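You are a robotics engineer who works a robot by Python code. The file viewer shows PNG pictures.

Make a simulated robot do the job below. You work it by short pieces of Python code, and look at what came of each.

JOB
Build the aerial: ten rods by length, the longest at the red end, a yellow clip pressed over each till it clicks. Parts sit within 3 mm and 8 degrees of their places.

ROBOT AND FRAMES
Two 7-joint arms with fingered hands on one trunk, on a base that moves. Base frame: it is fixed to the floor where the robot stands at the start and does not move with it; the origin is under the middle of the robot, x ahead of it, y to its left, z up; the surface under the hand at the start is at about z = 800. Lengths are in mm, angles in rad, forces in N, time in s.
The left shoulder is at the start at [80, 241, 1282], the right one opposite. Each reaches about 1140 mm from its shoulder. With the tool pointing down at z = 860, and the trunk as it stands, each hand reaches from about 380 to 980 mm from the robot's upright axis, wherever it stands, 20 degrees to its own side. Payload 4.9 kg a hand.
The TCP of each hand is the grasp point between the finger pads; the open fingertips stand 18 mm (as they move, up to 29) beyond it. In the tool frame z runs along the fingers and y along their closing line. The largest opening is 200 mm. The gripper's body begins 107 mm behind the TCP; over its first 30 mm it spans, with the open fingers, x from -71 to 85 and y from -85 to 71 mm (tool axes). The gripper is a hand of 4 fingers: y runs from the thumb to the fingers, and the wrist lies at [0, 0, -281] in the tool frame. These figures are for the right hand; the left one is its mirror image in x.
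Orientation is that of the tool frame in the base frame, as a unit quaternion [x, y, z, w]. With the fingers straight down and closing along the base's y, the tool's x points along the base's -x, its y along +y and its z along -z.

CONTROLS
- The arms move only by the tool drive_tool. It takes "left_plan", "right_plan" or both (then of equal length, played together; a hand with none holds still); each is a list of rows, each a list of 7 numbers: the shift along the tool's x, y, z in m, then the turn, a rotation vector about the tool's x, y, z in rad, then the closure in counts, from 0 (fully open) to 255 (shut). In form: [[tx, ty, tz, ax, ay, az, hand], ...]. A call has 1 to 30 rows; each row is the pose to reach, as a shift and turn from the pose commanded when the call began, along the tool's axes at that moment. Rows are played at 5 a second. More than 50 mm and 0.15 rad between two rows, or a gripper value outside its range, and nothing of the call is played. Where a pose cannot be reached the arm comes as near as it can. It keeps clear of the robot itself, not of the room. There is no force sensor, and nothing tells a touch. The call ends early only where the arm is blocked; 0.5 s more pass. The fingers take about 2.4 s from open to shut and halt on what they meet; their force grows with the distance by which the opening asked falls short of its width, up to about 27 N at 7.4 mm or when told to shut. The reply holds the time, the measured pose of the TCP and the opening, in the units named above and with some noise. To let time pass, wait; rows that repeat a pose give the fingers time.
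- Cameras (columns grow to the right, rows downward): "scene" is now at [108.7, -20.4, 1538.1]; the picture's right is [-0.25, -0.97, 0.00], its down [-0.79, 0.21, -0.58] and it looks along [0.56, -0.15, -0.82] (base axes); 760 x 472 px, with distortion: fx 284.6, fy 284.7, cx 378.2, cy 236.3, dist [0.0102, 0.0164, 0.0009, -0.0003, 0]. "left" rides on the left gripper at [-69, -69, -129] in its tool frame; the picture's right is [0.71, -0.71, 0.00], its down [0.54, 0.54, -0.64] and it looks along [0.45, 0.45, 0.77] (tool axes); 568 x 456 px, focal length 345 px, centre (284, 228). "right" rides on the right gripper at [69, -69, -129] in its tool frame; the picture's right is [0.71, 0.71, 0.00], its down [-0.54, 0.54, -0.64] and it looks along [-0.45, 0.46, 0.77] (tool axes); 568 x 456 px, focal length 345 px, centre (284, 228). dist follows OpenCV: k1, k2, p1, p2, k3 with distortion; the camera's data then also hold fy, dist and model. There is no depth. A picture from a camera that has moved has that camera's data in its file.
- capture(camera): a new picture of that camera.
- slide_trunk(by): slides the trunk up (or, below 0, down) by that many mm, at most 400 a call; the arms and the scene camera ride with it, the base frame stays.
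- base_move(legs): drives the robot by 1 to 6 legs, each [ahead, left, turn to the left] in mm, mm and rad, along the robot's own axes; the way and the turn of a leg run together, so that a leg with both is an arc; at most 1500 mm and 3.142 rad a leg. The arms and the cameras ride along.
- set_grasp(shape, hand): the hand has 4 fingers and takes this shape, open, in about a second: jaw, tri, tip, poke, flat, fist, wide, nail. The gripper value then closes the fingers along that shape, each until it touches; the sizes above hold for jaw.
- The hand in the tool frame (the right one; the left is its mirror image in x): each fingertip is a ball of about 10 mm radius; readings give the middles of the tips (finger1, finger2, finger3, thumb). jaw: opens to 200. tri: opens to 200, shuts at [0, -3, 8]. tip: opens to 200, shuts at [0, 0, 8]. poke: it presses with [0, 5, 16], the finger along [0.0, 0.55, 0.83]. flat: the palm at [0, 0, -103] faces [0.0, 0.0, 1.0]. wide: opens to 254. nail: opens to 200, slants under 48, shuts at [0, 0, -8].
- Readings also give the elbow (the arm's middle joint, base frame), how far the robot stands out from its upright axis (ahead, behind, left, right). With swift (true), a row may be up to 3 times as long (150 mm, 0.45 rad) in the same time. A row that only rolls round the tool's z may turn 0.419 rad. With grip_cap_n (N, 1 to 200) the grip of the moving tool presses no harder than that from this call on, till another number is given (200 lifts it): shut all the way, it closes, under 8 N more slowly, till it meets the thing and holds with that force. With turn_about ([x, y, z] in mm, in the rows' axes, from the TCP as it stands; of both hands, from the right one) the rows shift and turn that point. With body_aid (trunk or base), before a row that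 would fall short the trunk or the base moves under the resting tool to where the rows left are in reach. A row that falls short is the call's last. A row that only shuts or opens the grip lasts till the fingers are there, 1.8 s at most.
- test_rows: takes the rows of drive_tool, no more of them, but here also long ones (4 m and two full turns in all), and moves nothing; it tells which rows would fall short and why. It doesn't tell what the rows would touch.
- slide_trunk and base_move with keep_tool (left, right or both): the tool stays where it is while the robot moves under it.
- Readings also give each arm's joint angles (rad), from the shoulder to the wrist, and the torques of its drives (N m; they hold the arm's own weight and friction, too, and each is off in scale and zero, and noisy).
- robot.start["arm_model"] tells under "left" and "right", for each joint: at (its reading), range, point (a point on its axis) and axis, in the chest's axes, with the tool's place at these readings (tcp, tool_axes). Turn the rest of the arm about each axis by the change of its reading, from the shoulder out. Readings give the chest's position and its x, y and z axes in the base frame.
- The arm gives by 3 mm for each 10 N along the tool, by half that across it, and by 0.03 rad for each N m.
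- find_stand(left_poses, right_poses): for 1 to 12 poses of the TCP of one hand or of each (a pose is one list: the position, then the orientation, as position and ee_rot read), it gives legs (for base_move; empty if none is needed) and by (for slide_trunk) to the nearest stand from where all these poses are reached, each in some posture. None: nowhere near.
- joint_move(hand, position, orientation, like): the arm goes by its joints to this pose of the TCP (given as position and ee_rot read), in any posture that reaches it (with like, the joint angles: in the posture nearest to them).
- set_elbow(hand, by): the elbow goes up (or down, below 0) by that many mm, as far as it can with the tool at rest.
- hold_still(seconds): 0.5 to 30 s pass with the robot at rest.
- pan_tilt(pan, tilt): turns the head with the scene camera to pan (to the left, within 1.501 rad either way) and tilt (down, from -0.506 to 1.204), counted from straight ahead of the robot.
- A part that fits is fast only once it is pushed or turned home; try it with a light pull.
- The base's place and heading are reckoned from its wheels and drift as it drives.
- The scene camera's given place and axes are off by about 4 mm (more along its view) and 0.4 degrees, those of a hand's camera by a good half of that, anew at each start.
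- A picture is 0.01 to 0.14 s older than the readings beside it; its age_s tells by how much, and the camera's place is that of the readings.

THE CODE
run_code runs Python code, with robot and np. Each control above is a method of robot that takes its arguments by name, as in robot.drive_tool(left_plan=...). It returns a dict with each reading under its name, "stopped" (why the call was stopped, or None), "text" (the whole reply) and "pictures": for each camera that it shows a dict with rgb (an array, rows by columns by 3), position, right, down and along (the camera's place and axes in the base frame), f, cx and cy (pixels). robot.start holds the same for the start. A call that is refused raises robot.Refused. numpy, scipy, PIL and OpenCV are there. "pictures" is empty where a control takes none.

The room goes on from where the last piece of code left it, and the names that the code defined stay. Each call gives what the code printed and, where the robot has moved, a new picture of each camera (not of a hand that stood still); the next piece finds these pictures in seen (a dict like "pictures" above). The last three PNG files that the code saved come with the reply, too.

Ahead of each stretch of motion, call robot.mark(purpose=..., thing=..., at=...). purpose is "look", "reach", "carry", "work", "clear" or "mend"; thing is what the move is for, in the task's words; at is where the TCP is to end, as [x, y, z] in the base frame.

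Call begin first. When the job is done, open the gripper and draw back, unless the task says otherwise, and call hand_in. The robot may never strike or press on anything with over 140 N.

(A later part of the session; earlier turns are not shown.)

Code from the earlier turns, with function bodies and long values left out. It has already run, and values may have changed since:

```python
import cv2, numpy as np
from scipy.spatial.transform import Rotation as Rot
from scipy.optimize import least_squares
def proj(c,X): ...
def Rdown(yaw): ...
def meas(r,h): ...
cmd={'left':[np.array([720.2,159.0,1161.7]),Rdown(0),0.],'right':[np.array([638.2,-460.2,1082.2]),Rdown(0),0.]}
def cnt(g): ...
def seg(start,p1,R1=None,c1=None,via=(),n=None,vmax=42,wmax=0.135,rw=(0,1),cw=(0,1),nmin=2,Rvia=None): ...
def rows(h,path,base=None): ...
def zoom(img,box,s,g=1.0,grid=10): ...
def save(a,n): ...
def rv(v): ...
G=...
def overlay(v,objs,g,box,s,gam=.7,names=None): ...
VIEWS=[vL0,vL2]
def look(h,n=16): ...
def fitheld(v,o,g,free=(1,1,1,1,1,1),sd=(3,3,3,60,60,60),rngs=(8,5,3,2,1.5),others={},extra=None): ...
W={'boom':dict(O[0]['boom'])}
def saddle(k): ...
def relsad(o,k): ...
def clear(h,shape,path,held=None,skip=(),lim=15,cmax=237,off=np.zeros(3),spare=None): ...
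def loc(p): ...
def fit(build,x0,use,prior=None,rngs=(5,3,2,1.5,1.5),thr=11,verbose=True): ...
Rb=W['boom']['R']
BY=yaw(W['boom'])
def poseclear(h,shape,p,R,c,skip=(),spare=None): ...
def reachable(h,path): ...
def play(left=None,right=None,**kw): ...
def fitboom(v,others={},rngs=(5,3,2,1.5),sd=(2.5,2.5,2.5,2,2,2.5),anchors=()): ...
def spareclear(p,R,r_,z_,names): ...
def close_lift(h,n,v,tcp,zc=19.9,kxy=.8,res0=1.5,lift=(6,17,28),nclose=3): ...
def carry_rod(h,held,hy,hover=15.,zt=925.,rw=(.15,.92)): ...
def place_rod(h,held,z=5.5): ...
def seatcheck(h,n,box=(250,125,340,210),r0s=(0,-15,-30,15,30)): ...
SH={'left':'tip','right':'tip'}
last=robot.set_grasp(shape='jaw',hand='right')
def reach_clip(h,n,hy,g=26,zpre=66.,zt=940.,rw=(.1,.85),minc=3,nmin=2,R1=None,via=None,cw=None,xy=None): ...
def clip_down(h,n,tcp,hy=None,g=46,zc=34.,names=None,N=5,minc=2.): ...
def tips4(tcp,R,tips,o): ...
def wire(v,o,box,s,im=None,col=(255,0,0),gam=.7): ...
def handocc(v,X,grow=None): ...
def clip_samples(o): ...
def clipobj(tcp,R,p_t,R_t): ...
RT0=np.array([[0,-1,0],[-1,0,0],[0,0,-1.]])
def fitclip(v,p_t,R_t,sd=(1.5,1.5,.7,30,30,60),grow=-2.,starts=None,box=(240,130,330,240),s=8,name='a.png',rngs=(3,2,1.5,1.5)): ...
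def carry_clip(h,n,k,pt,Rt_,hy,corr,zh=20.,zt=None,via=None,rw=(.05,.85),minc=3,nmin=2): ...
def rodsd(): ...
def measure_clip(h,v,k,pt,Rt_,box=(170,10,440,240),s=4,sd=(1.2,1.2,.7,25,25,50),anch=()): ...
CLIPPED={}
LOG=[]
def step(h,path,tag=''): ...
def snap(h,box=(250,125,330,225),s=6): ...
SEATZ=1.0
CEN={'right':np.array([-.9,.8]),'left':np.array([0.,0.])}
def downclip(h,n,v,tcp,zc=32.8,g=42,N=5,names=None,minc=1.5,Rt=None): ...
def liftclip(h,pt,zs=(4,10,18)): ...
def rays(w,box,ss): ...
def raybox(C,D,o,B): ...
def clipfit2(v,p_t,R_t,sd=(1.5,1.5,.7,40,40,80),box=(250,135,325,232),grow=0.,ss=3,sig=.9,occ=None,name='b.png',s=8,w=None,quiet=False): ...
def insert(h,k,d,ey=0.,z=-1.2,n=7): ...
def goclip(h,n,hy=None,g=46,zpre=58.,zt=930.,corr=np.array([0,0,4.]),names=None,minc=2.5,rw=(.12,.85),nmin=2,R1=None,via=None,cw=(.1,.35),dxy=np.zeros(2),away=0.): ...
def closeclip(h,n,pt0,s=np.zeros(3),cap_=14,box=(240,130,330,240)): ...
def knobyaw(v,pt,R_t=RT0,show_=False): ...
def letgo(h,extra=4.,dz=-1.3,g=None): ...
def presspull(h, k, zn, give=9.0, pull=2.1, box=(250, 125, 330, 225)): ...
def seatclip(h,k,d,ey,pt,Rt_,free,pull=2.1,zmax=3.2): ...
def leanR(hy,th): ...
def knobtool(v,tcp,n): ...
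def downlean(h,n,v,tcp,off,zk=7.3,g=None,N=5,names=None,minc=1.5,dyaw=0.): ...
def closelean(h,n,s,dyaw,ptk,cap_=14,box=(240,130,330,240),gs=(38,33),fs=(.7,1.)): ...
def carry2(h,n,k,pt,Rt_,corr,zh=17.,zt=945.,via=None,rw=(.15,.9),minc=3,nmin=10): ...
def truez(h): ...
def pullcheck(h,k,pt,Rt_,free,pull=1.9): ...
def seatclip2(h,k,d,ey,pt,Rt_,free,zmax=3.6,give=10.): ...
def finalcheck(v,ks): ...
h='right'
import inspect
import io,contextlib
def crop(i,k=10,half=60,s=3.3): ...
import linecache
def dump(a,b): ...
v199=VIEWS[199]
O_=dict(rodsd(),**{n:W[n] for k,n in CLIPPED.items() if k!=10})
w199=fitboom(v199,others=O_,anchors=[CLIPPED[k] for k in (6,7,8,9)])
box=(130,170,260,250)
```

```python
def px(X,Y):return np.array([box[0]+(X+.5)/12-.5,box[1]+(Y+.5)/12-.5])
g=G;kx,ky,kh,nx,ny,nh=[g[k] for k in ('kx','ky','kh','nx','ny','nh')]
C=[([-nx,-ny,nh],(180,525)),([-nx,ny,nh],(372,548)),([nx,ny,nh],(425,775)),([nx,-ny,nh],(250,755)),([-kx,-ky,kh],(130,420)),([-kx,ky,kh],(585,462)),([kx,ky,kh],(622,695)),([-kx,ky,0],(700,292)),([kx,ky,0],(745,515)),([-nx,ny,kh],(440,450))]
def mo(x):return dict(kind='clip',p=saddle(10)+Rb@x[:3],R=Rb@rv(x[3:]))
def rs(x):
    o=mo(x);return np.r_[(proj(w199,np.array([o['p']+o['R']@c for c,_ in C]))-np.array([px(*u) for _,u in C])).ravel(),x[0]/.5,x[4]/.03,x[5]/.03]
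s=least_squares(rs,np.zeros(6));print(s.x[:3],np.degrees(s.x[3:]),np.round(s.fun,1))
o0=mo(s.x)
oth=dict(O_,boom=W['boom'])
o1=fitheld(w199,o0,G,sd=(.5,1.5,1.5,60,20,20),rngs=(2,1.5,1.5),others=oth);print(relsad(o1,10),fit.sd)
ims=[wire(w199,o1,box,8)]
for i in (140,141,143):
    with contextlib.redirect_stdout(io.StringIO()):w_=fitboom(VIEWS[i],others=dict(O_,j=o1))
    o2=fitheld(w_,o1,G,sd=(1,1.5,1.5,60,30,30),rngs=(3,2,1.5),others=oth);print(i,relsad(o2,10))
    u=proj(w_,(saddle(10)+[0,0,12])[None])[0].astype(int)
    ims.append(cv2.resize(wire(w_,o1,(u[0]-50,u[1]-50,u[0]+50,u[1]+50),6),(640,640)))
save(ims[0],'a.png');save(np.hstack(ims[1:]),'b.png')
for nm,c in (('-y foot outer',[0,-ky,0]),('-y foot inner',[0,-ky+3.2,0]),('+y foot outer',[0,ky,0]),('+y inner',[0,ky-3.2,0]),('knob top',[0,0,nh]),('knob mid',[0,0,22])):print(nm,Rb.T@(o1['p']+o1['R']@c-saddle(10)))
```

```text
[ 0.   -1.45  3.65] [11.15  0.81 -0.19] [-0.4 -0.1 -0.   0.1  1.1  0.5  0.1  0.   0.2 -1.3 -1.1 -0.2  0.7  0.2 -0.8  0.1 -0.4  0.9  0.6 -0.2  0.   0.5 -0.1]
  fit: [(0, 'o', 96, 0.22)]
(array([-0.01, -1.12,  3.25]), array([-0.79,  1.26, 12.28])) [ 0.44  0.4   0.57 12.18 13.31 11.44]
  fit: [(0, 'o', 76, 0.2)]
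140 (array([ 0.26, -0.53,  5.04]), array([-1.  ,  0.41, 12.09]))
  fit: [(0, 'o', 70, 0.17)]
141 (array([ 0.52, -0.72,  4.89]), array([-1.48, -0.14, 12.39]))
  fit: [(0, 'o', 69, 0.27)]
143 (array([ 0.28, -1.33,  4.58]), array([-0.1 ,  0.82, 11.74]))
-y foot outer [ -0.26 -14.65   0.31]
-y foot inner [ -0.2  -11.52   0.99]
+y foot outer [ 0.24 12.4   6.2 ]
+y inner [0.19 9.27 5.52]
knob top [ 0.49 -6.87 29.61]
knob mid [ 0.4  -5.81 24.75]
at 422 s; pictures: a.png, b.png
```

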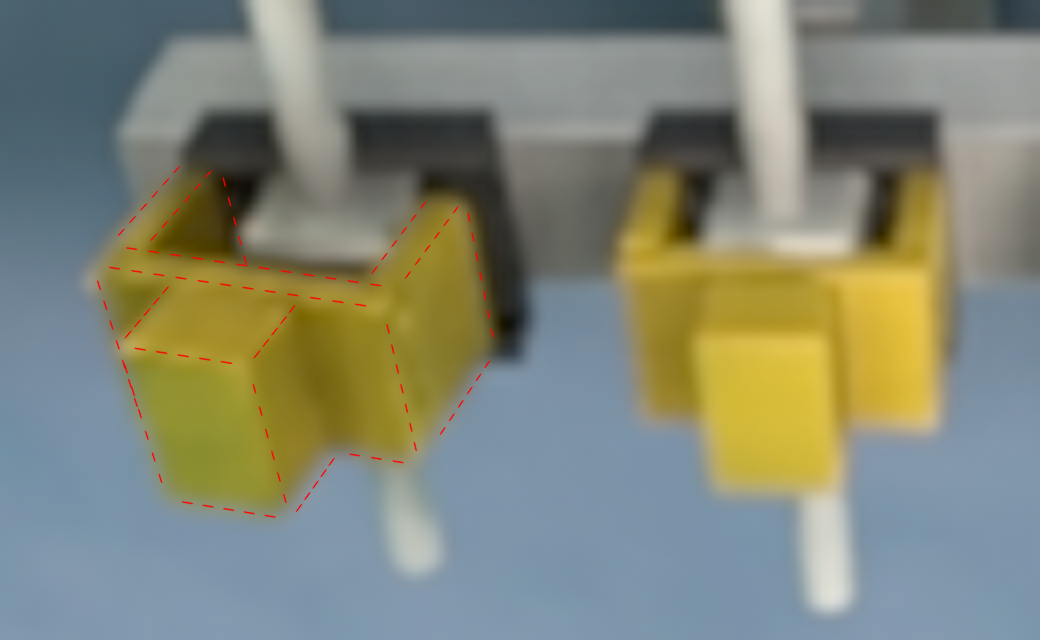

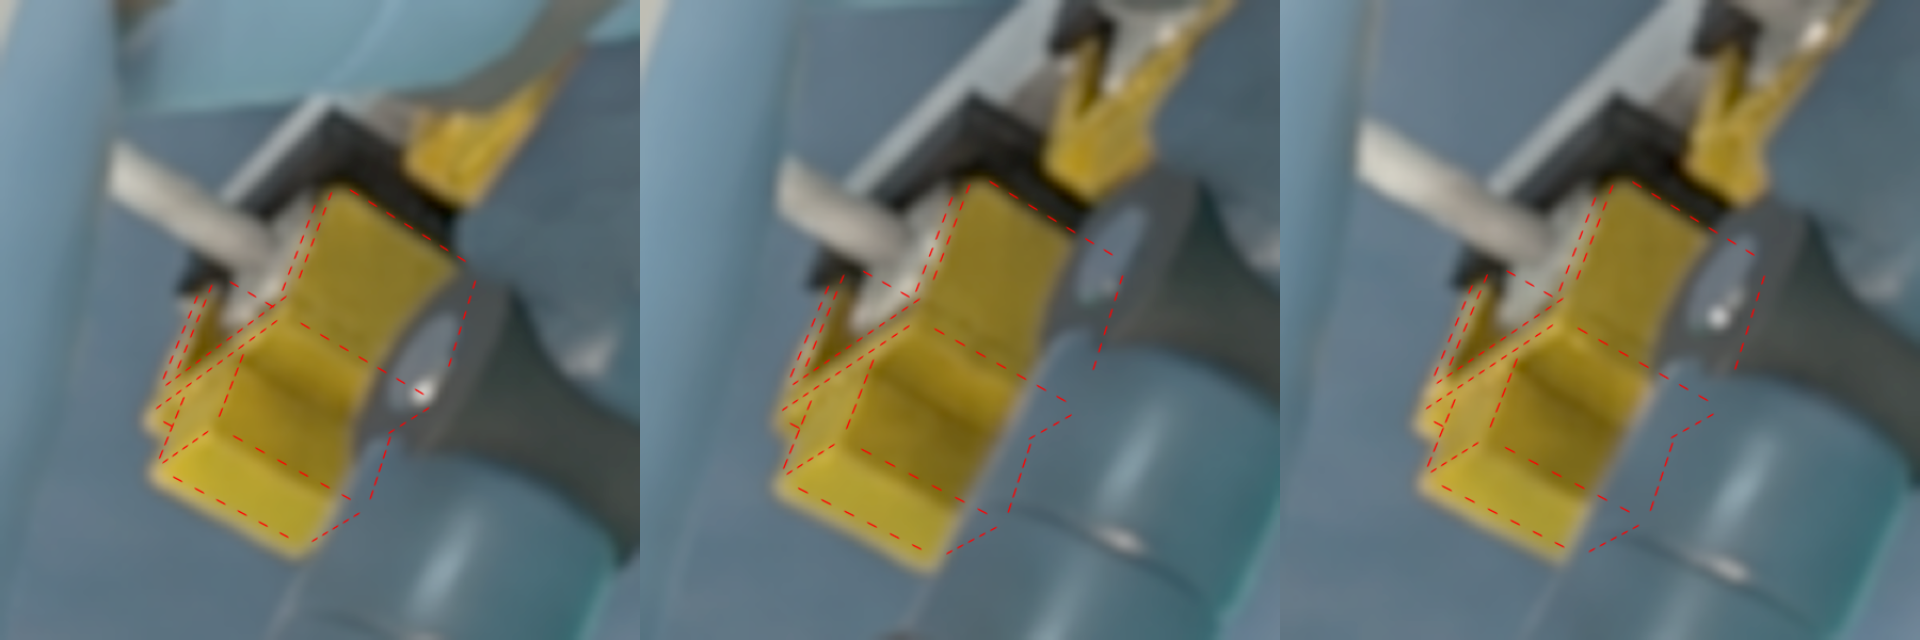

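```python
for L_ in LOG:
    if isinstance(L_[0],dict):
        r,c=L_;p=loc(c['right'][0])
        if abs(p[0])<6 and p[2]<45:
            T=np.array(r['right_fingertips']);pm,Rm=meas(r,'right');k=int(round(-p[1]/G['pitch']))+1
            Tl=(Rb.T@(pm[:,None]+Rm@T.T-saddle(k)[:,None])).T
            print(k,'t',r['time_s'],'cmdgap %.1f'%(200*(1-c['right'][2]/255)),'gap',r['right_finger_gap'],'z %.1f'%p[2],'radii',np.round(np.hypot(T[:,0],T[:,1]),1),'tz',T[:,2],'y of tips',np.round(Tl[:,1],1))
```

```text
10 t 263.7 cmdgap 14.0 gap 24.8 z 33.0 radii [17.4 16.2 16.9 17.4] tz [5.5 4.4 4.8 4. ] y of tips [ 16.7  -0.7 -17.6  -0.5]
10 t 264.3 cmdgap 14.0 gap 24.8 z 31.8 radii [17.4 16.2 16.9 17.4] tz [5.5 4.4 4.8 4. ] y of tips [ 17.1  -0.3 -17.2  -0.1]
10 t 264.7 cmdgap 14.0 gap 24.8 z 30.6 radii [17.4 16.2 16.9 17.4] tz [5.5 4.4 4.8 4. ] y of tips [ 15.6  -1.8 -18.7  -1.6]
10 t 265.3 cmdgap 14.0 gap 24.8 z 29.4 radii [17.4 16.2 16.9 17.4] tz [5.5 4.4 4.8 4. ] y of tips [ 17.   -0.4 -17.3  -0.2]
10 t 265.5 cmdgap 14.0 gap 24.8 z 28.2 radii [17.4 16.2 16.9 17.4] tz [5.5 4.4 4.8 4. ] y of tips [ 16.9  -0.5 -17.4  -0.3]
10 t 266.0 cmdgap 14.0 gap 24.9 z 26.5 radii [17.4 16.2 16.9 15.8] tz [5.5 4.4 4.8 5.2] y of tips [ 17.   -0.4 -17.3  -0.4]
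10 t 266.4 cmdgap 14.0 gap 25.3 z 23.8 radii [17.4 16.2 16.9 16.3] tz [5.5 4.4 4.8 5.5] y of tips [ 17.   -0.4 -17.3   0. ]
10 t 266.9 cmdgap 14.0 gap 25.4 z 21.3 radii [17.4 16.2 16.9 16.2] tz [5.5 4.4 4.8 4.6] y of tips [ 17.1  -0.2 -17.2  -0.3]
10 t 267.2 cmdgap 14.0 gap 25.7 z 18.8 radii [17.4 16.3 16.9 16.2] tz [5.5 3.5 4.3 4.6] y of tips [ 17.4   0.2 -16.9  -0.1]
10 t 268.2 cmdgap 14.0 gap 25.0 z 32.6 radii [17.4 15.7 15.9 16.6] tz [5.5 4.6 5.1 5. ] y of tips [ 16.7  -0.8 -16.6  -0.7]
10 t 269.9 cmdgap 40.0 gap 40.9 z 31.3 radii [28.6 29.5 29.4 30. ] tz [8.4 8.2 8.4 8. ] y of tips [ 27.9  -0.2 -30.1  -0.9]
9 t 282.3 cmdgap 14.0 gap 29.4 z 27.4 radii [17.1 14.4 17.2 17. ] tz [5.  3.1 4.  4.9] y of tips [ 17.9   1.2 -16.5   1.2]
9 t 283.0 cmdgap 14.0 gap 29.7 z 20.8 radii [16.2 14.4 18.4 18. ] tz [3.4 3.1 4.8 4.3] y of tips [ 16.4   0.7 -18.1   0.6]
9 t 284.1 cmdgap 14.0 gap 29.5 z 32.0 radii [16.7 14.4 17.6 18. ] tz [5.2 3.1 4.1 4.3] y of tips [ 15.6  -0.6 -18.6  -0.7]
9 t 285.0 cmdgap 25.0 gap 30.1 z 30.8 radii [17.3 14.4 17.6 18. ] tz [5.7 3.1 4.1 4.3] y of tips [ 16.3  -0.5 -18.5  -0.6]
9 t 285.7 cmdgap 33.0 gap 31.3 z 30.8 radii [24.2 23.9 20.  25.5] tz [8.1 7.6 5.4 8.6] y of tips [ 24.8  -0.7 -19.4   1.6]
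8 t 301.1 cmdgap 14.0 gap 25.9 z 27.2 radii [15.6 15.  16.8 17.8] tz [5.1 5.5 4.7 5.1] y of tips [ 15.3  -1.2 -17.1  -0.4]
8 t 301.9 cmdgap 14.0 gap 26.6 z 20.4 radii [16.5 15.  17.4 17.8] tz [3.9 5.5 3.7 5.1] y of tips [ 16.1  -1.3 -17.8  -0.5]
8 t 302.9 cmdgap 14.0 gap 26.4 z 31.6 radii [17.4 15.  17.4 17.8] tz [4.9 5.5 3.7 5.1] y of tips [ 16.9  -1.4 -17.9  -0.6]
8 t 303.9 cmdgap 30.4 gap 29.6 z 30.3 radii [18.1 18.4 17.8 19.5] tz [5.7 5.1 4.5 4.9] y of tips [ 18.    1.1 -17.9   0.4]
8 t 304.8 cmdgap 35.0 gap 34.7 z 31.1 radii [19.6 19.  20.2 21.7] tz [4.3 4.5 4.7 4.6] y of tips [ 19.9   1.2 -19.9   0.6]
15 t 309.1 cmdgap 41.0 gap 41.4 z -33.4 radii [26.2 26.7 27.  29.7] tz [7.4 6.1 6.5 6.4] y of tips [ 38.1   6.8 -14.   18.2]
15 t 311.2 cmdgap 14.0 gap 24.9 z -34.4 radii [17.1 14.9 15.9 18.4] tz [4.7 5.1 4.7 5.5] y of tips [28.6  9.3 -3.7 15.4]
7 t 316.1 cmdgap 14.0 gap 24.9 z 27.6 radii [17.1 14.9 15.9 18.4] tz [4.7 5.1 4.7 5.5] y of tips [ 14.8  -1.8 -18.2  -2.3]
7 t 316.8 cmdgap 14.0 gap 25.4 z 22.3 radii [17.1 14.9 15.9 17.1] tz [4.7 5.1 4.7 4.9] y of tips [ 14.8  -1.8 -18.2  -2.7]
7 t 317.7 cmdgap 14.0 gap 25.0 z 33.5 radii [17.1 14.9 15.9 17.3] tz [4.7 5.1 4.7 5.9] y of tips [ 14.6  -2.  -18.4  -3.1]
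7 t 319.2 cmdgap 33.0 gap 32.3 z 31.1 radii [23.7 24.  21.5 25.6] tz [7.3 7.1 6.3 7.9] y of tips [ 24.3   0.4 -20.9   1.2]
6 t 332.2 cmdgap 14.0 gap 21.1 z 27.2 radii [15.5 15.7 17.4 15.8] tz [6.9 6.1 6.  5.6] y of tips [ 15.4  -0.1 -17.5   0.1]
6 t 333.1 cmdgap 14.0 gap 20.8 z 22.6 radii [15.4 15.7 17.4 15.8] tz [6.1 6.1 6.  5.6] y of tips [ 15.2  -0.2 -17.6   0. ]
6 t 334.3 cmdgap 14.0 gap 20.6 z 33.7 radii [15.9 15.7 16.1 15.8] tz [7.3 6.1 6.  5.6] y of tips [ 15.6  -0.3 -16.4  -0.1]
6 t 336.0 cmdgap 29.5 gap 28.7 z 33.1 radii [23.1 21.6 20.5 23.4] tz [8.6 6.9 5.7 7.9] y of tips [ 23.    0.3 -20.6   0. ]
5 t 352.9 cmdgap 14.0 gap 29.1 z 26.6 radii [16.7 15.  16.2 17.8] tz [3.5 3.9 3.6 4.7] y of tips [ 15.6  -0.6 -17.3  -1.9]
5 t 353.6 cmdgap 14.0 gap 29.2 z 20.2 radii [16.7 15.  16.2 18.2] tz [3.5 3.9 3.6 3.6] y of tips [ 15.7  -0.6 -17.3  -0.3]
5 t 354.5 cmdgap 14.0 gap 29.2 z 31.3 radii [16.8 14.9 15.6 18.2] tz [5.6 4.1 5.3 3.6] y of tips [ 15.7   0.1 -16.6  -0.4]
5 t 355.5 cmdgap 34.0 gap 32.8 z 30.9 radii [19.1 16.6 17.6 21. ] tz [5.2 3.7 4.9 5.1] y of tips [ 17.3  -0.9 -19.3  -1.9]
4 t 366.3 cmdgap 14.0 gap 18.6 z 27.9 radii [16.1 16.2 16.  15.9] tz [6.7 6.8 7.7 7.4] y of tips [ 14.6  -1.  -17.5  -1.5]
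4 t 367.2 cmdgap 14.0 gap 18.7 z 21.2 radii [16.1 16.2 16.4 15.9] tz [6.7 6.8 6.  7.4] y of tips [ 14.7  -0.9 -17.8  -1.4]
4 t 368.1 cmdgap 14.0 gap 19.2 z 32.3 radii [17.  16.2 16.4 15.9] tz [5.8 6.8 6.  7.4] y of tips [ 15.4  -1.1 -18.   -1.6]
4 t 369.6 cmdgap 28.0 gap 29.2 z 31.7 radii [21.8 23.3 20.8 23. ] tz [7.  6.8 6.9 7.1] y of tips [ 21.4  -0.5 -21.2  -0.9]
3 t 381.5 cmdgap 14.0 gap 20.2 z 30.2 radii [17.2 14.9 15.  17.4] tz [7.5 6.3 7.1 5.7] y of tips [ 15.7  -0.4 -16.5  -1.9]
3 t 382.7 cmdgap 14.0 gap 20.6 z 23.8 radii [16.3 14.9 15.6 17.4] tz [5.6 6.3 6.3 5.7] y of tips [ 15.6   0.4 -16.3  -1.1]
3 t 384.0 cmdgap 14.0 gap 19.8 z 34.9 radii [16.8 14.9 15.1 17.4] tz [6.8 6.3 6.8 5.7] y of tips [ 16.6   1.  -15.2  -0.5]
3 t 386.0 cmdgap 14.0 gap 20.6 z 21.8 radii [16.2 15.3 14.2 17.4] tz [7.5 5.5 6.2 5.7] y of tips [ 16.1   0.4 -14.3  -0.6]
3 t 387.1 cmdgap 14.0 gap 19.5 z 32.4 radii [16.2 15.3 14.4 16.9] tz [7.5 5.5 6.9 6.9] y of tips [ 16.2   0.5 -14.4   0.1]
3 t 388.6 cmdgap 29.0 gap 29.9 z 31.8 radii [23.2 22.4 21.6 24. ] tz [6.5 6.8 6.6 7.4] y of tips [ 22.3  -0.6 -22.5  -1.1]
2 t 398.6 cmdgap 14.0 gap 24.9 z 26.7 radii [15.9 14.6 17.4 17.1] tz [4.7 5.  6.1 4.3] y of tips [ 14.8  -1.3 -18.5  -0.4]
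2 t 399.4 cmdgap 14.0 gap 24.9 z 19.5 radii [15.9 14.6 17.8 17.1] tz [4.7 5.  5.5 4.3] y of tips [ 14.9  -1.1 -18.8  -0.2]
2 t 400.4 cmdgap 14.0 gap 24.6 z 31.1 radii [16.6 16.  16.5 17.1] tz [6.  4.6 6.6 4.3] y of tips [ 15.4  -1.1 -17.7  -0.4]
2 t 401.9 cmdgap 33.0 gap 33.8 z 30.8 radii [22.6 21.8 22.5 22.2] tz [6.1 6.3 5.3 6.6] y of tips [ 22.5  -0.1 -22.6   0.2]
1 t 413.2 cmdgap 14.0 gap 18.0 z 28.2 radii [15.9 15.  16.  17.2] tz [6.7 7.5 6.9 6.8] y of tips [ 14.2  -2.3 -17.7  -0.5]
1 t 414.2 cmdgap 14.0 gap 18.0 z 21.7 radii [15.9 15.  16.  17.2] tz [6.7 7.5 6.9 6.8] y of tips [ 14.2  -2.3 -17.7  -0.5]
1 t 415.3 cmdgap 14.0 gap 17.1 z 33.5 radii [15.9 15.  16.  17.2] tz [6.7 7.5 6.9 6.8] y of tips [ 16.   -0.5 -15.9   1.2]
1 t 416.8 cmdgap 27.5 gap 26.4 z 33.2 radii [23.  22.  22.5 22.7] tz [8.1 8.1 6.9 8.1] y of tips [ 20.7  -2.6 -24.7  -1.2]
at 422 s; pictures: none, as the robot has not moved
```

```python
TILT=12.2
Rj=Rb@rv(np.radians([TILT,0,0]))
W['j']=dict(kind='clip',p=saddle(10)+Rb@[0.2,-0.9,3.8],R=Rj)
CLIPPED.pop(10,None)
Rg=Rj@Rb.T@Rdown(BY-90);PT0=np.array([-.9,.8,34.3])
Tg=W['j']['p']-Rg@PT0
print('grasp tcp rel saddle',Rb.T@(Tg-saddle(10)))
for g_ in (32,36,40):print(g_,poseclear(h,'jaw',Tg,Rg,cnt(g_)))
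corr=np.array([-1.2,2.4,5.0])
tgt=Tg-Rg[:,2]*24-corr
path=seg(cmd[h],tgt,Rg,cnt(36),via=[tgt-Rg[:,2]*30+Rb@[-12,15,0]],rw=(0,.9),cw=(0,.85),nmin=10)
m=clear(h,'jaw',path,off=-corr,lim=30)
t=robot.test_rows(right_plan=rows(h,path+[[Tg-corr,Rg,cnt(36)]]));print(t['text'][:400])
if m>5:
    robot.mark(purpose='mend',thing='yellow clip',at=list(map(float,Tg)))
    play(right=path,grip_cap_n=200);v=look(h,24)
    O_=dict(rodsd(),**{n:W[n] for n in CLIPPED.values()})
    w=fitboom(v,others=dict(O_,j=W['j']),anchors=['i','h'])
    o2=fitheld(w,W['j'],G,sd=(1,1,1,40,30,30),rngs=(3,2,1.5),others=dict(O_,boom=W['boom']));print(relsad(o2,10))
    print('clip in tool',w['tcp'][1].T@(o2['p']-w['tcp'][0]),np.degrees(Rot.from_matrix(w['tcp'][1].T@o2['R']@RT0.T).as_rotvec()),'true-cmd',w['tcp'][0]-cmd[h][0])
    save(overlay(w,dict(O_,boom=W['boom'],j=o2),G,(170,10,440,260),4),'a.png')
```

```text
grasp tcp rel saddle [-0.6  -7.27 37.52]
32 {'F': 10.7, 'i': 7.7, 'j': 4.5}
36 {'F': 10.7, 'i': 6.2, 'j': 6.1}
40 {'F': 10.7, 'i': 4.7, 'j': 7.8}
right rows 10 clearance {'j': (19.7, 9, (0, 27, 8)), 'i': (26.6, 9, (27, 0, 8))}
every row is in reach
right fingertips at the last pose, as now bent (base frame): [[641.0, -9.0, 912.0], [724.0, -112.0, 892.0], [619.0, -191.0, 871.0], [536.0, -89.0, 891.0]]
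right t 424.6 stop None pos [ 630.3 -106.9  924.4] res [1.64 0.16 1.72] rot res(mrad) [ 4.29 -0.44  3.16] gap 41.8 cnt 209.1
  tips [[18.8, 0.0, 3.1], [0.7, 19.6, 3.8], [-18.6, 0.1, 4.0], [0.0, -28.1, 4.7]] q [0.806, 1.243, -1.511, 1.96, 1.353, -1.539, 1.241] tau [-1.95, 26.73, 17.45, 2.94, 0.19, 0.2, 0.21] chest [4.4, 1.9, 1281.9]
view 200 given cam in tool [ 0.45 -2.59 -1.29] base [-2.56  0.47  1.36] rot [-1.32 -0.64 -1.21]
  boom fit 223 0.23 correction [-2.31  0.99  4.28  1.14 -0.22  1.01] others [(223, np.float64(0.0)), (223, np.float64(0.0)), (223, np.float64(0.0)), (121, np.float64(3.3)), (91, np.float64(5.7))]
  fit: [(0, 'o', 48, 0.14)]
(array([ 0.28, -0.96,  3.99]), array([-0.12, -1.01, 14.24]))
clip in tool [-0.3   0.25 59.32] [  -2.7    -1.68 -179.86] true-cmd [-0.67  1.15  5.99]
at 425 s; pictures: scene, right, a.png
```

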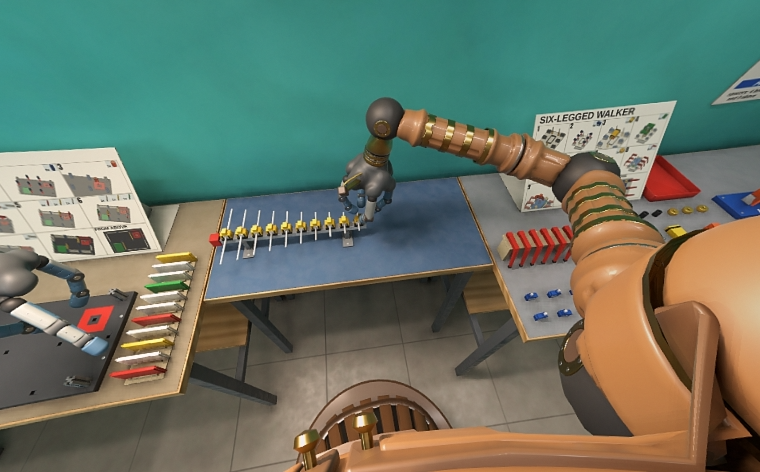

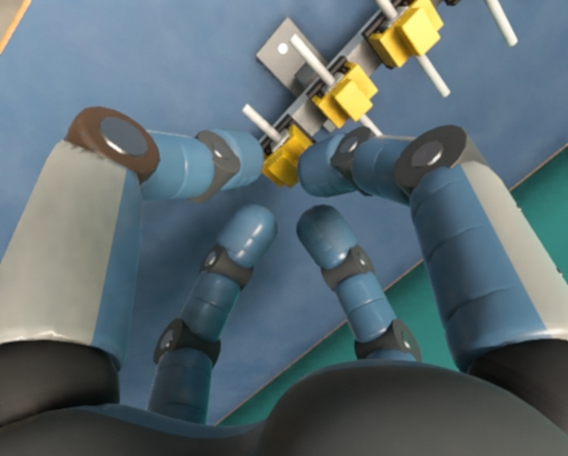

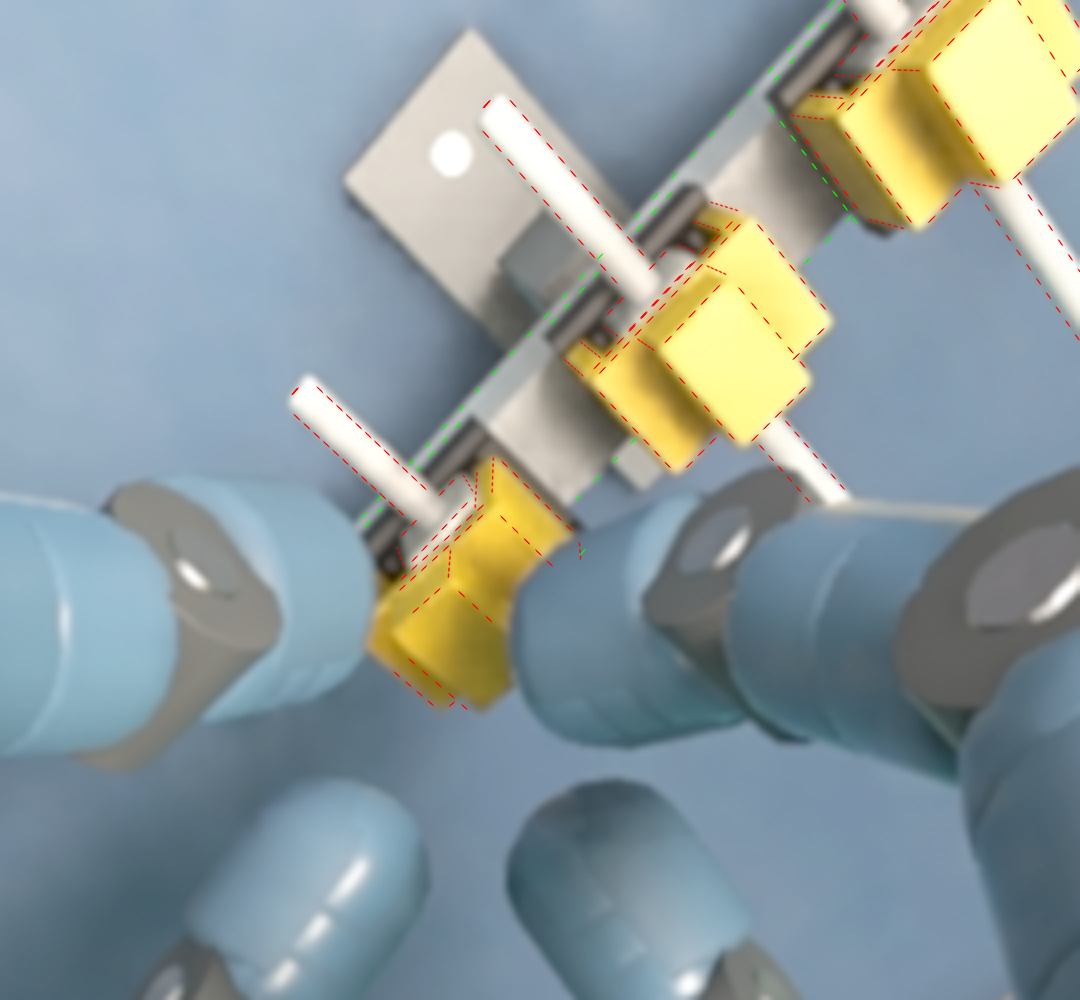

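```python
r=robot.capture(camera='right')
print({k:r[k] for k in r if k not in('pictures','text')})
for L_ in LOG[-120:]:
    if isinstance(L_[0],dict):
        r_,c=L_;T=np.array(r_['right_fingertips'])
        if c['right'][2]<236 and not (abs(loc(c['right'][0])[0])<6 and loc(c['right'][0])[1]>-400):print('t',r_['time_s'],'cmdgap %.1f'%(200*(1-c['right'][2]/255)),'gap',r_['right_finger_gap'],np.round(np.hypot(T[:,0],T[:,1]),1),T[:,2])
```

```text
{'stopped': None, 'taken': ''}
t 273.4 cmdgap 46.0 gap 47.0 [31.7 32.6 33.2 32.2] [7.4 8.2 8.1 8.1]
t 274.8 cmdgap 42.0 gap 41.9 [27.6 27.3 28.  29.2] [6.9 7.2 7.3 7.2]
t 290.8 cmdgap 46.0 gap 46.0 [32.6 32.  32.  33. ] [8.4 7.8 7.5 8.6]
t 292.0 cmdgap 46.0 gap 46.0 [32.6 32.  32.  33. ] [8.4 7.8 7.5 8.6]
t 307.7 cmdgap 46.0 gap 47.7 [33.5 31.8 32.  32. ] [8.2 8.7 7.3 8.4]
t 309.1 cmdgap 41.0 gap 41.4 [26.2 26.7 27.  29.7] [7.4 6.1 6.5 6.4]
t 322.9 cmdgap 46.0 gap 46.2 [32.2 31.7 32.4 31.3] [7.7 8.3 8.1 8.4]
t 324.2 cmdgap 46.0 gap 46.2 [32.2 31.7 32.4 31.3] [7.7 8.3 8.1 8.4]
t 340.7 cmdgap 130.0 gap 130.2 [74.9 74.4 74.6 74. ] [8.3 9.  7.8 9. ]
t 343.0 cmdgap 130.0 gap 130.3 [74.9 74.4 74.6 74. ] [8.3 9.  7.8 9. ]
t 345.2 cmdgap 46.0 gap 45.6 [33.1 32.8 33.3 32.9] [7.7 8.7 8.2 7.9]
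t 358.1 cmdgap 44.0 gap 45.0 [31.6 30.8 31.9 30.7] [7.4 8.4 8.3 7.8]
t 359.5 cmdgap 44.0 gap 45.0 [31.6 30.8 31.9 30.7] [7.4 8.4 8.3 7.8]
t 372.9 cmdgap 37.0 gap 37.5 [28.  28.  28.4 28.1] [7.7 8.  8.5 7.7]
t 374.3 cmdgap 37.0 gap 37.5 [28.  28.  28.4 28.1] [7.7 8.  8.5 7.7]
t 391.2 cmdgap 29.0 gap 29.5 [23.8 24.9 25.6 24.4] [8.3 8.1 7.4 8.5]
t 392.5 cmdgap 29.0 gap 29.5 [23.8 24.9 25.6 24.4] [8.3 8.1 7.4 8.5]
t 404.6 cmdgap 38.0 gap 38.8 [29.1 29.7 28.3 29.5] [8.2 8.1 7.5 8.5]
t 405.8 cmdgap 38.0 gap 38.8 [29.1 29.7 28.3 29.5] [8.2 8.1 7.5 8.5]
t 419.7 cmdgap 170.0 gap 107.2 [62.7 62.2 62.7 64.2] [7.6 8.6 8.  7.8]
t 422.2 cmdgap 170.0 gap 169.3 [93.5 94.6 93.9 95.3] [9.4 8.8 8.4 9. ]
at 425 s; pictures: none, as the robot has not moved
```

```python
p0,R0_,c=cmd[h]
ct=w['tcp'][1].T@(W['j']['p']*.5+o2['p']*.5-w['tcp'][0]);print(ct)
sft=R0_@(ct-PT0);GOAL=p0+sft
lat=sft-R0_[:,2]*(sft@R0_[:,2])
robot.mark(purpose='mend',thing='yellow clip',at=list(map(float,Tg)))
play(right=[[p0+lat*f+R0_[:,2]*z,R0_,cnt(g_)] for f,z,g_ in ((.6,2,43),(1,5,43),(1,8,43))])
save(snap(h,(180,60,400,280),4),'a.png')
```

```text
[-0.29  0.22 59.42]
right t 425.7 stop None pos [ 628.9 -105.8  917. ] res [ 0.54 -1.08  2.01] rot res(mrad) [ 1.48 -0.27  3.14] gap 43.2 cnt 200.2
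  tips [[31.3, 0.2, 8.1], [-0.9, 29.7, 7.4], [-31.4, -0.8, 8.1], [-0.3, -31.2, 8.0]] q [0.805, 1.232, -1.524, 1.958, 1.339, -1.532, 1.241] tau [-2.83, 25.3, 16.97, 2.88, 0.13, 0.22, 0.14] chest [4.3, 1.8, 1281.9]
at 426 s; pictures: scene, right, a.png
```

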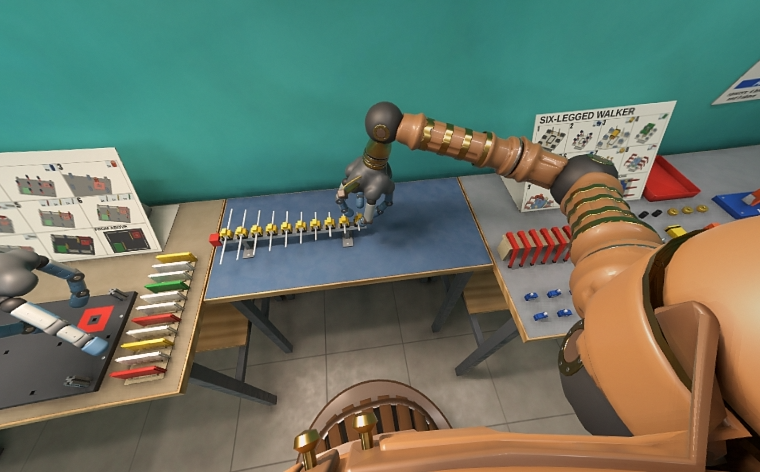

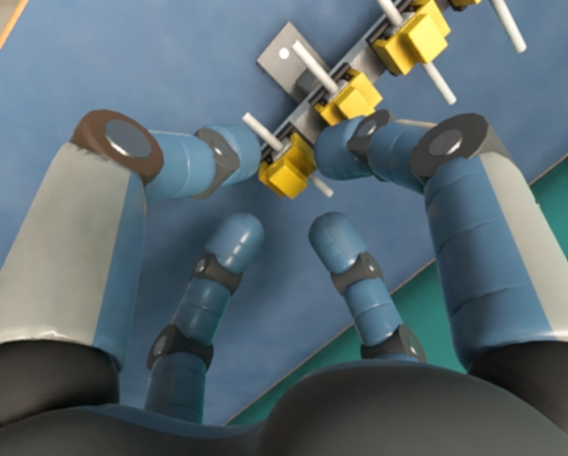

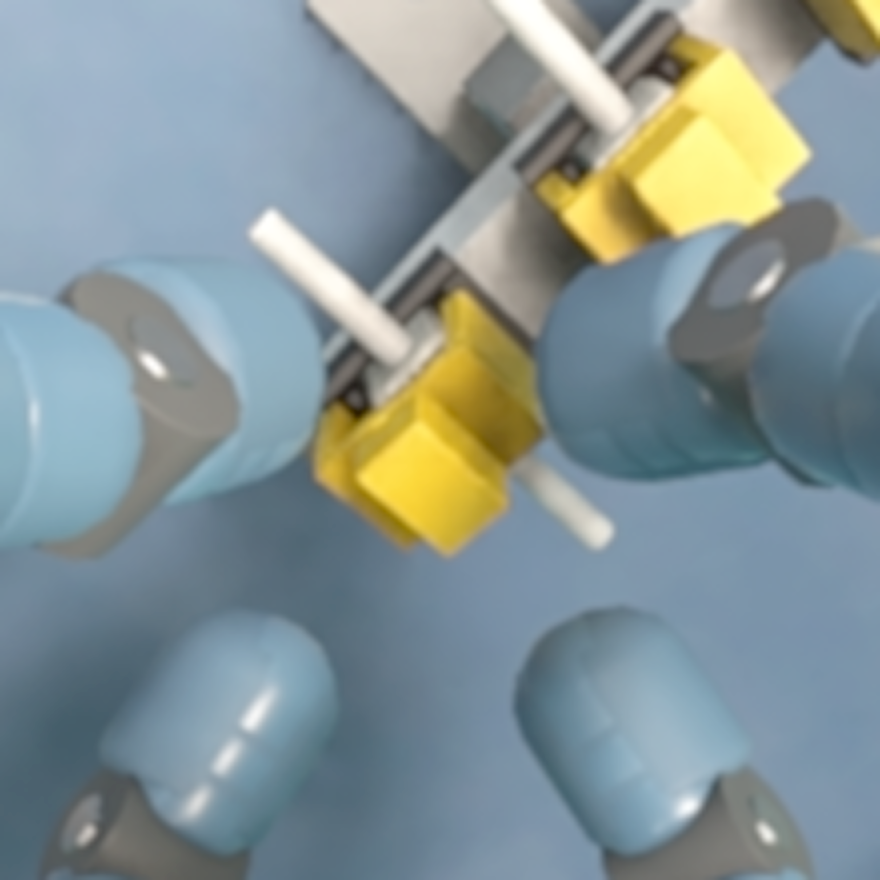

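```python
def cliptool(v,n,k,others,anch=('i','h'),name='a.png'):
    w=fitboom(v,others=dict(others,**{n:W[n]}),anchors=list(anch))
    o2=fitheld(w,W[n],G,sd=(1,1,1,40,30,30),rngs=(3,2,1.5),others=dict(others,boom=W['boom']));print(relsad(o2,k))
    ct=w['tcp'][1].T@(o2['p']-w['tcp'][0])
    print('clip in tool',ct,'knob',w['tcp'][1].T@(o2['p']+o2['R']@[0,0,24]-w['tcp'][0]),np.degrees(Rot.from_matrix(w['tcp'][1].T@o2['R']@np.diag([-1,-1,1.])@RT0.T).as_rotvec()),'true-cmd',w['tcp'][0]-cmd[h][0])
    save(overlay(w,dict(others,boom=W['boom'],**{n:o2}),G,(170,10,440,260),4),name);return w,o2,ct
v=look(h,24);w,o2,ct=cliptool(v,'j',10,O_)
ct=.5*ct+.5*w['tcp'][1].T@(W['j']['p']-w['tcp'][0])
p0,R0_,c=cmd[h];goal=p0+R0_@(ct-PT0);print('goal - earlier goal',goal-GOAL)
goal=(goal+GOAL)/2
path=seg(cmd[h],goal,n=4)
m=clear(h,'jaw',path,off=p0-w['tcp'][0])
if m>2.5:
    play(right=path);v=look(h,24);w,o2,ct=cliptool(v,'j',10,O_)
```

```text
view 201 given cam in tool [ 1.66 -1.78 -0.23] base [-1.58  1.77  0.58] rot [-0.51  0.65 -1.63]
  boom fit 204 0.29 correction [-2.15  2.26  3.73  0.83  0.39  1.45] others [(204, np.float64(0.0)), (184, np.float64(0.4)), (118, np.float64(7.5)), (100, np.float64(5.4)), (72, np.float64(8.3))]
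  fit: [(0, 'o', 79, 0.29)]
(array([-0.36, -1.11,  4.12]), array([-0.13,  0.18, 13.63]))
clip in tool [-0.69  1.15 50.93] knob [-1.23  1.18 26.93] [0.06 1.3  0.42] true-cmd [-1.61  1.18  5.74]
goal - earlier goal [0.65 0.13 0.37]
right rows 4 clearance {'i': (3.9, 3, (31, 0, 8)), 'j': (9.4, 3, (-31, 0, 8)), 'F': (10.7, 3, (0, 31, 8)), 'H': (14.7, 3, (31, 0, 8))}
right t 427.0 stop None pos [ 629.  -101.8  900.5] res [-0.13 -0.74  2.06] rot res(mrad) [ 1.48 -0.27  3.14] gap 43.2 cnt 200.2
  tips [[31.3, 0.2, 8.1], [-0.9, 29.7, 7.4], [-31.4, -0.8, 8.1], [-0.3, -31.2, 8.0]] q [0.801, 1.211, -1.543, 1.944, 1.311, -1.518, 1.236] tau [-2.93, 26.01, 17.05, 4.22, 0.08, 0.21, 0.16] chest [4.3, 1.9, 1281.9]
view 202 given cam in tool [ 1.   -2.32  0.14] base [-2.18  1.27  0.08] rot [-0.9  -2.24 -1.46]
  boom fit 197 0.22 correction [-1.38  2.38  3.21  1.13  0.18  1.35] others [(197, np.float64(0.0)), (105, np.float64(2.8)), (103, np.float64(2.8)), (86, np.float64(8.6)), (99, np.float64(5.8))]
  fit: [(0, 'o', 90, 0.27)]
(array([-0.05, -1.18,  4.07]), array([-0.57, -0.5 , 12.11]))
clip in tool [-1.24  1.06 33.44] knob [-1.14  0.78  9.44] [-0.68 -0.25  0.7 ] true-cmd [-1.5   1.64  5.27]
at 427 s; pictures: scene, right, a.png
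```

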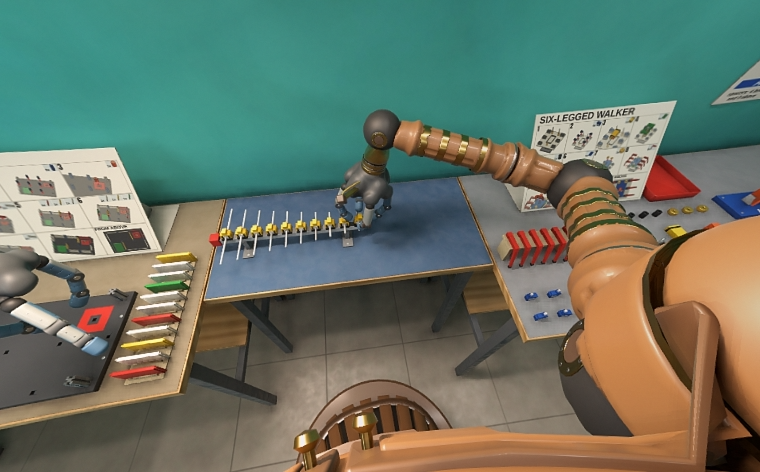

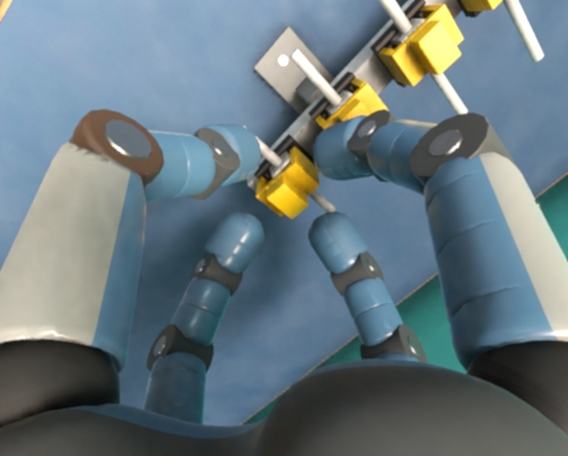

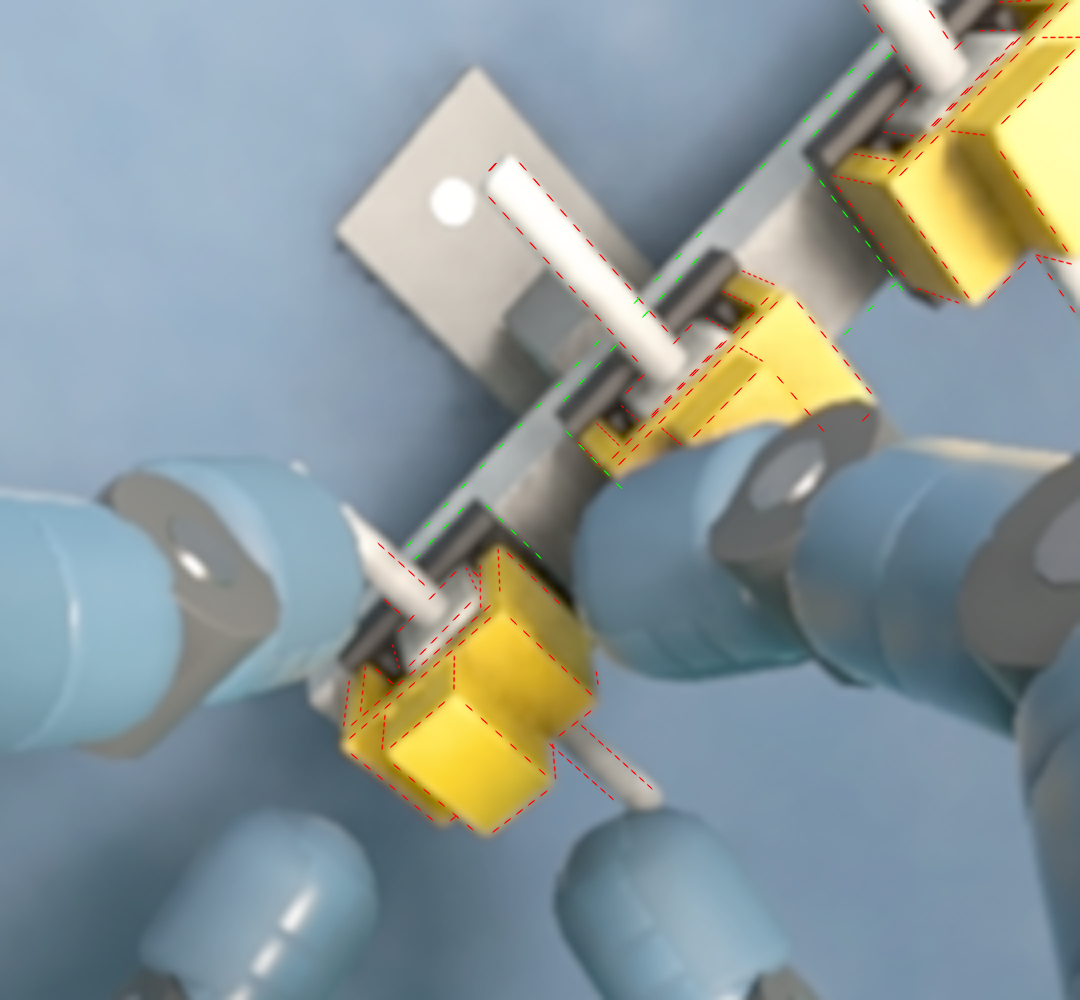

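```python
p0,R0_,c=cmd[h];p1=p0+R0_@[0,0.1,-.3]
robot.mark(purpose='mend',thing='yellow clip',at=list(map(float,Tg)))
play(right=[[p1,R0_,cnt(36)],[p1,R0_,cnt(28)],[p1,R0_,cnt(14)]],grip_cap_n=14);v=look(h,24)
pt,Rt2=fitclip(v,np.array([-1.2,.7,33.7]),RT0,sd=(1.2,1.2,.7,20,20,50));knobyaw(v,pt);
```

```text
right t 429.8 stop None pos [ 629.9 -100.3  900.9] res [0.68 0.84 2.16] rot res(mrad) [ 4.29 -0.44  3.16] gap 26.2 cnt 237.1
  tips [[16.1, -0.3, 4.8], [-0.3, 16.4, 4.8], [-12.3, 0.7, 2.2], [-0.2, -17.6, 4.8]] q [0.799, 1.211, -1.541, 1.943, 1.312, -1.518, 1.234] tau [-3.13, 26.14, 16.31, 2.41, -0.11, -0.14, 0.11] chest [4.1, 2.1, 1281.9]
view 203 given cam in tool [ 0.39 -1.3  -0.28] base [-1.26  0.47  0.36] rot [-2.47  0.36 -0.19]
  clip fit 34 0.16 in tool [ 0.23 -0.39 34.15] rot(deg, tool) [-0.62 -0.27  0.64] sd [ 0.38  0.49  0.64 15.88 11.89 26.01] others [(29, 0.2, np.float64(0.8)), (27, 0.2, np.float64(0.7)), (26, 0.25, np.float64(0.6)), (19, 0.29, np.float64(2.5))]
  knob yaw (deg, rms, n, offset px) [(21.3, 0.53, 13.0, 1.08), (-4.0, 0.19, 10.0, -2.29)]
at 430 s; pictures: scene, right, a.png
```

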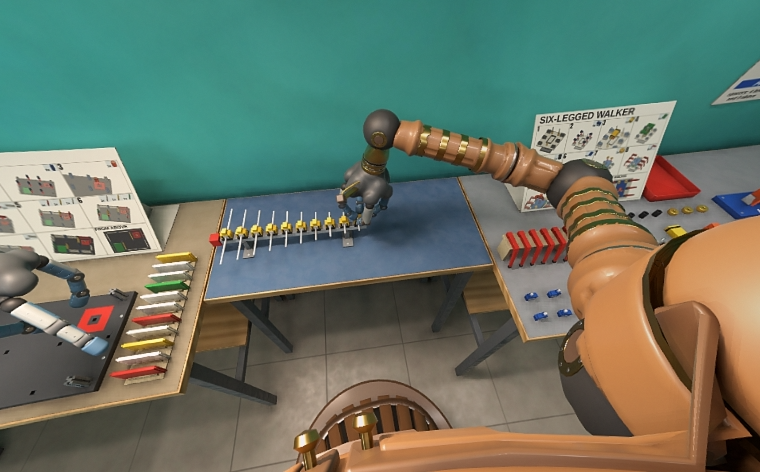

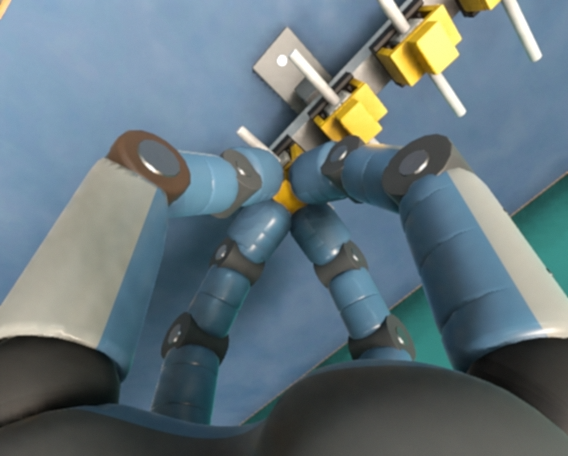

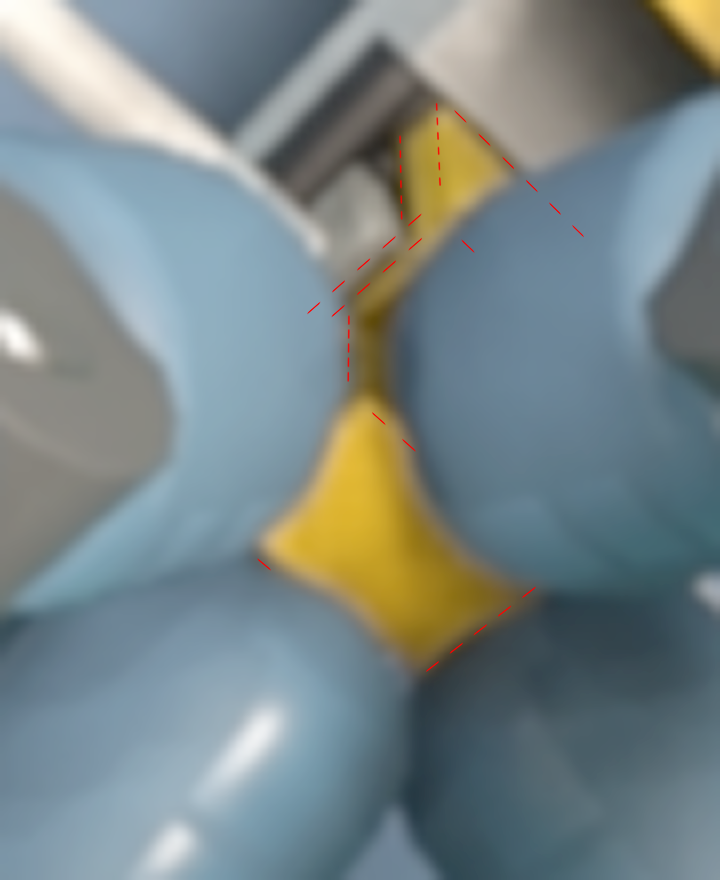

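```python
p0,R0_,c=cmd[h];pt=np.array([0.,0.,34.1]);foot=p0+R0_@pt
path=[]
for dy_,dz_,tl in ((-.5,2.5,0),(-.8,6,2),(-.2,9.5,6.5),(.6,11.5,10.5),(.9,12,12.2)):
    R1=Rb@rv(np.radians([-tl,0,0]))@Rb.T@R0_;path.append([foot+Rb@[0,dy_,dz_]-R1@pt,R1,c])
print(np.degrees(Rot.from_matrix(path[-1][1]@Rdown(BY-90).T).as_rotvec()))
robot.mark(purpose='mend',thing='yellow clip',at=list(map(float,saddle(10)+[0,0,50.])))
play(right=path);v=look(h,24)
w,pt2,Rt2,d,e=measure_clip(h,v,10,pt,RT0,sd=(1.5,1.5,1.2,50,50,60),anch=['i','h']);knobyaw(v,pt2);FREE=w['tcp'][0][2]-cmd[h][0][2];print(FREE)
```

```text
[0. 0. 0.]
right t 431.3 stop None pos [630.3 -94.8 913. ] res [ 0.1  -1.71  1.49] rot res(mrad) [ 2.82 -0.17 -0.33] gap 26.8 cnt 237.1
  tips [[16.1, -0.3, 4.8], [-0.3, 16.4, 4.8], [-12.4, 0.3, 3.5], [-0.2, -17.6, 4.8]] q [0.653, 1.309, -1.562, 1.89, 1.321, -1.655, 1.344] tau [-2.87, 27.08, 17.82, 2.76, -0.1, -0.14, 0.06] chest [6.2, 2.6, 1284.5]
view 204 given cam in tool [ 1.87 -1.2  -0.99] base [-0.96  2.    0.99] rot [-0.16 -1.14  1.09]
  boom fit 204 0.22 correction [-0.65  3.42  3.13 -0.57  0.04  2.94] others [(202, np.float64(0.0)), (101, np.float64(3.5)), (101, np.float64(3.5)), (97, np.float64(5.4)), (59, np.float64(5.1))]
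  clip fit 32 0.15 in tool [ 0.83  0.06 34.63] rot(deg, tool) [ 1.23 -0.22 -1.08] sd [ 0.48  0.76  1.04 26.08 16.92 26.14] others [(32, 0.15, np.float64(0.0)), (31, 0.13, np.float64(0.1)), (30, 0.17, np.float64(0.5)), (29, 0.23, np.float64(0.9))]
clip rel saddle [ 0.02  2.01 14.79] [ 1.23 -1.24  0.08]
by the prior grip [-0.04  1.18 15.32] [ 0.15 -0.01 -0.13]
  knob yaw (deg, rms, n, offset px) [(9.1, 0.16, 9.0, 2.03), (-5.8, 0.3, 10.0, -0.82)]
4.625744981869502
at 431 s; pictures: scene, right, b.png, a.png
```

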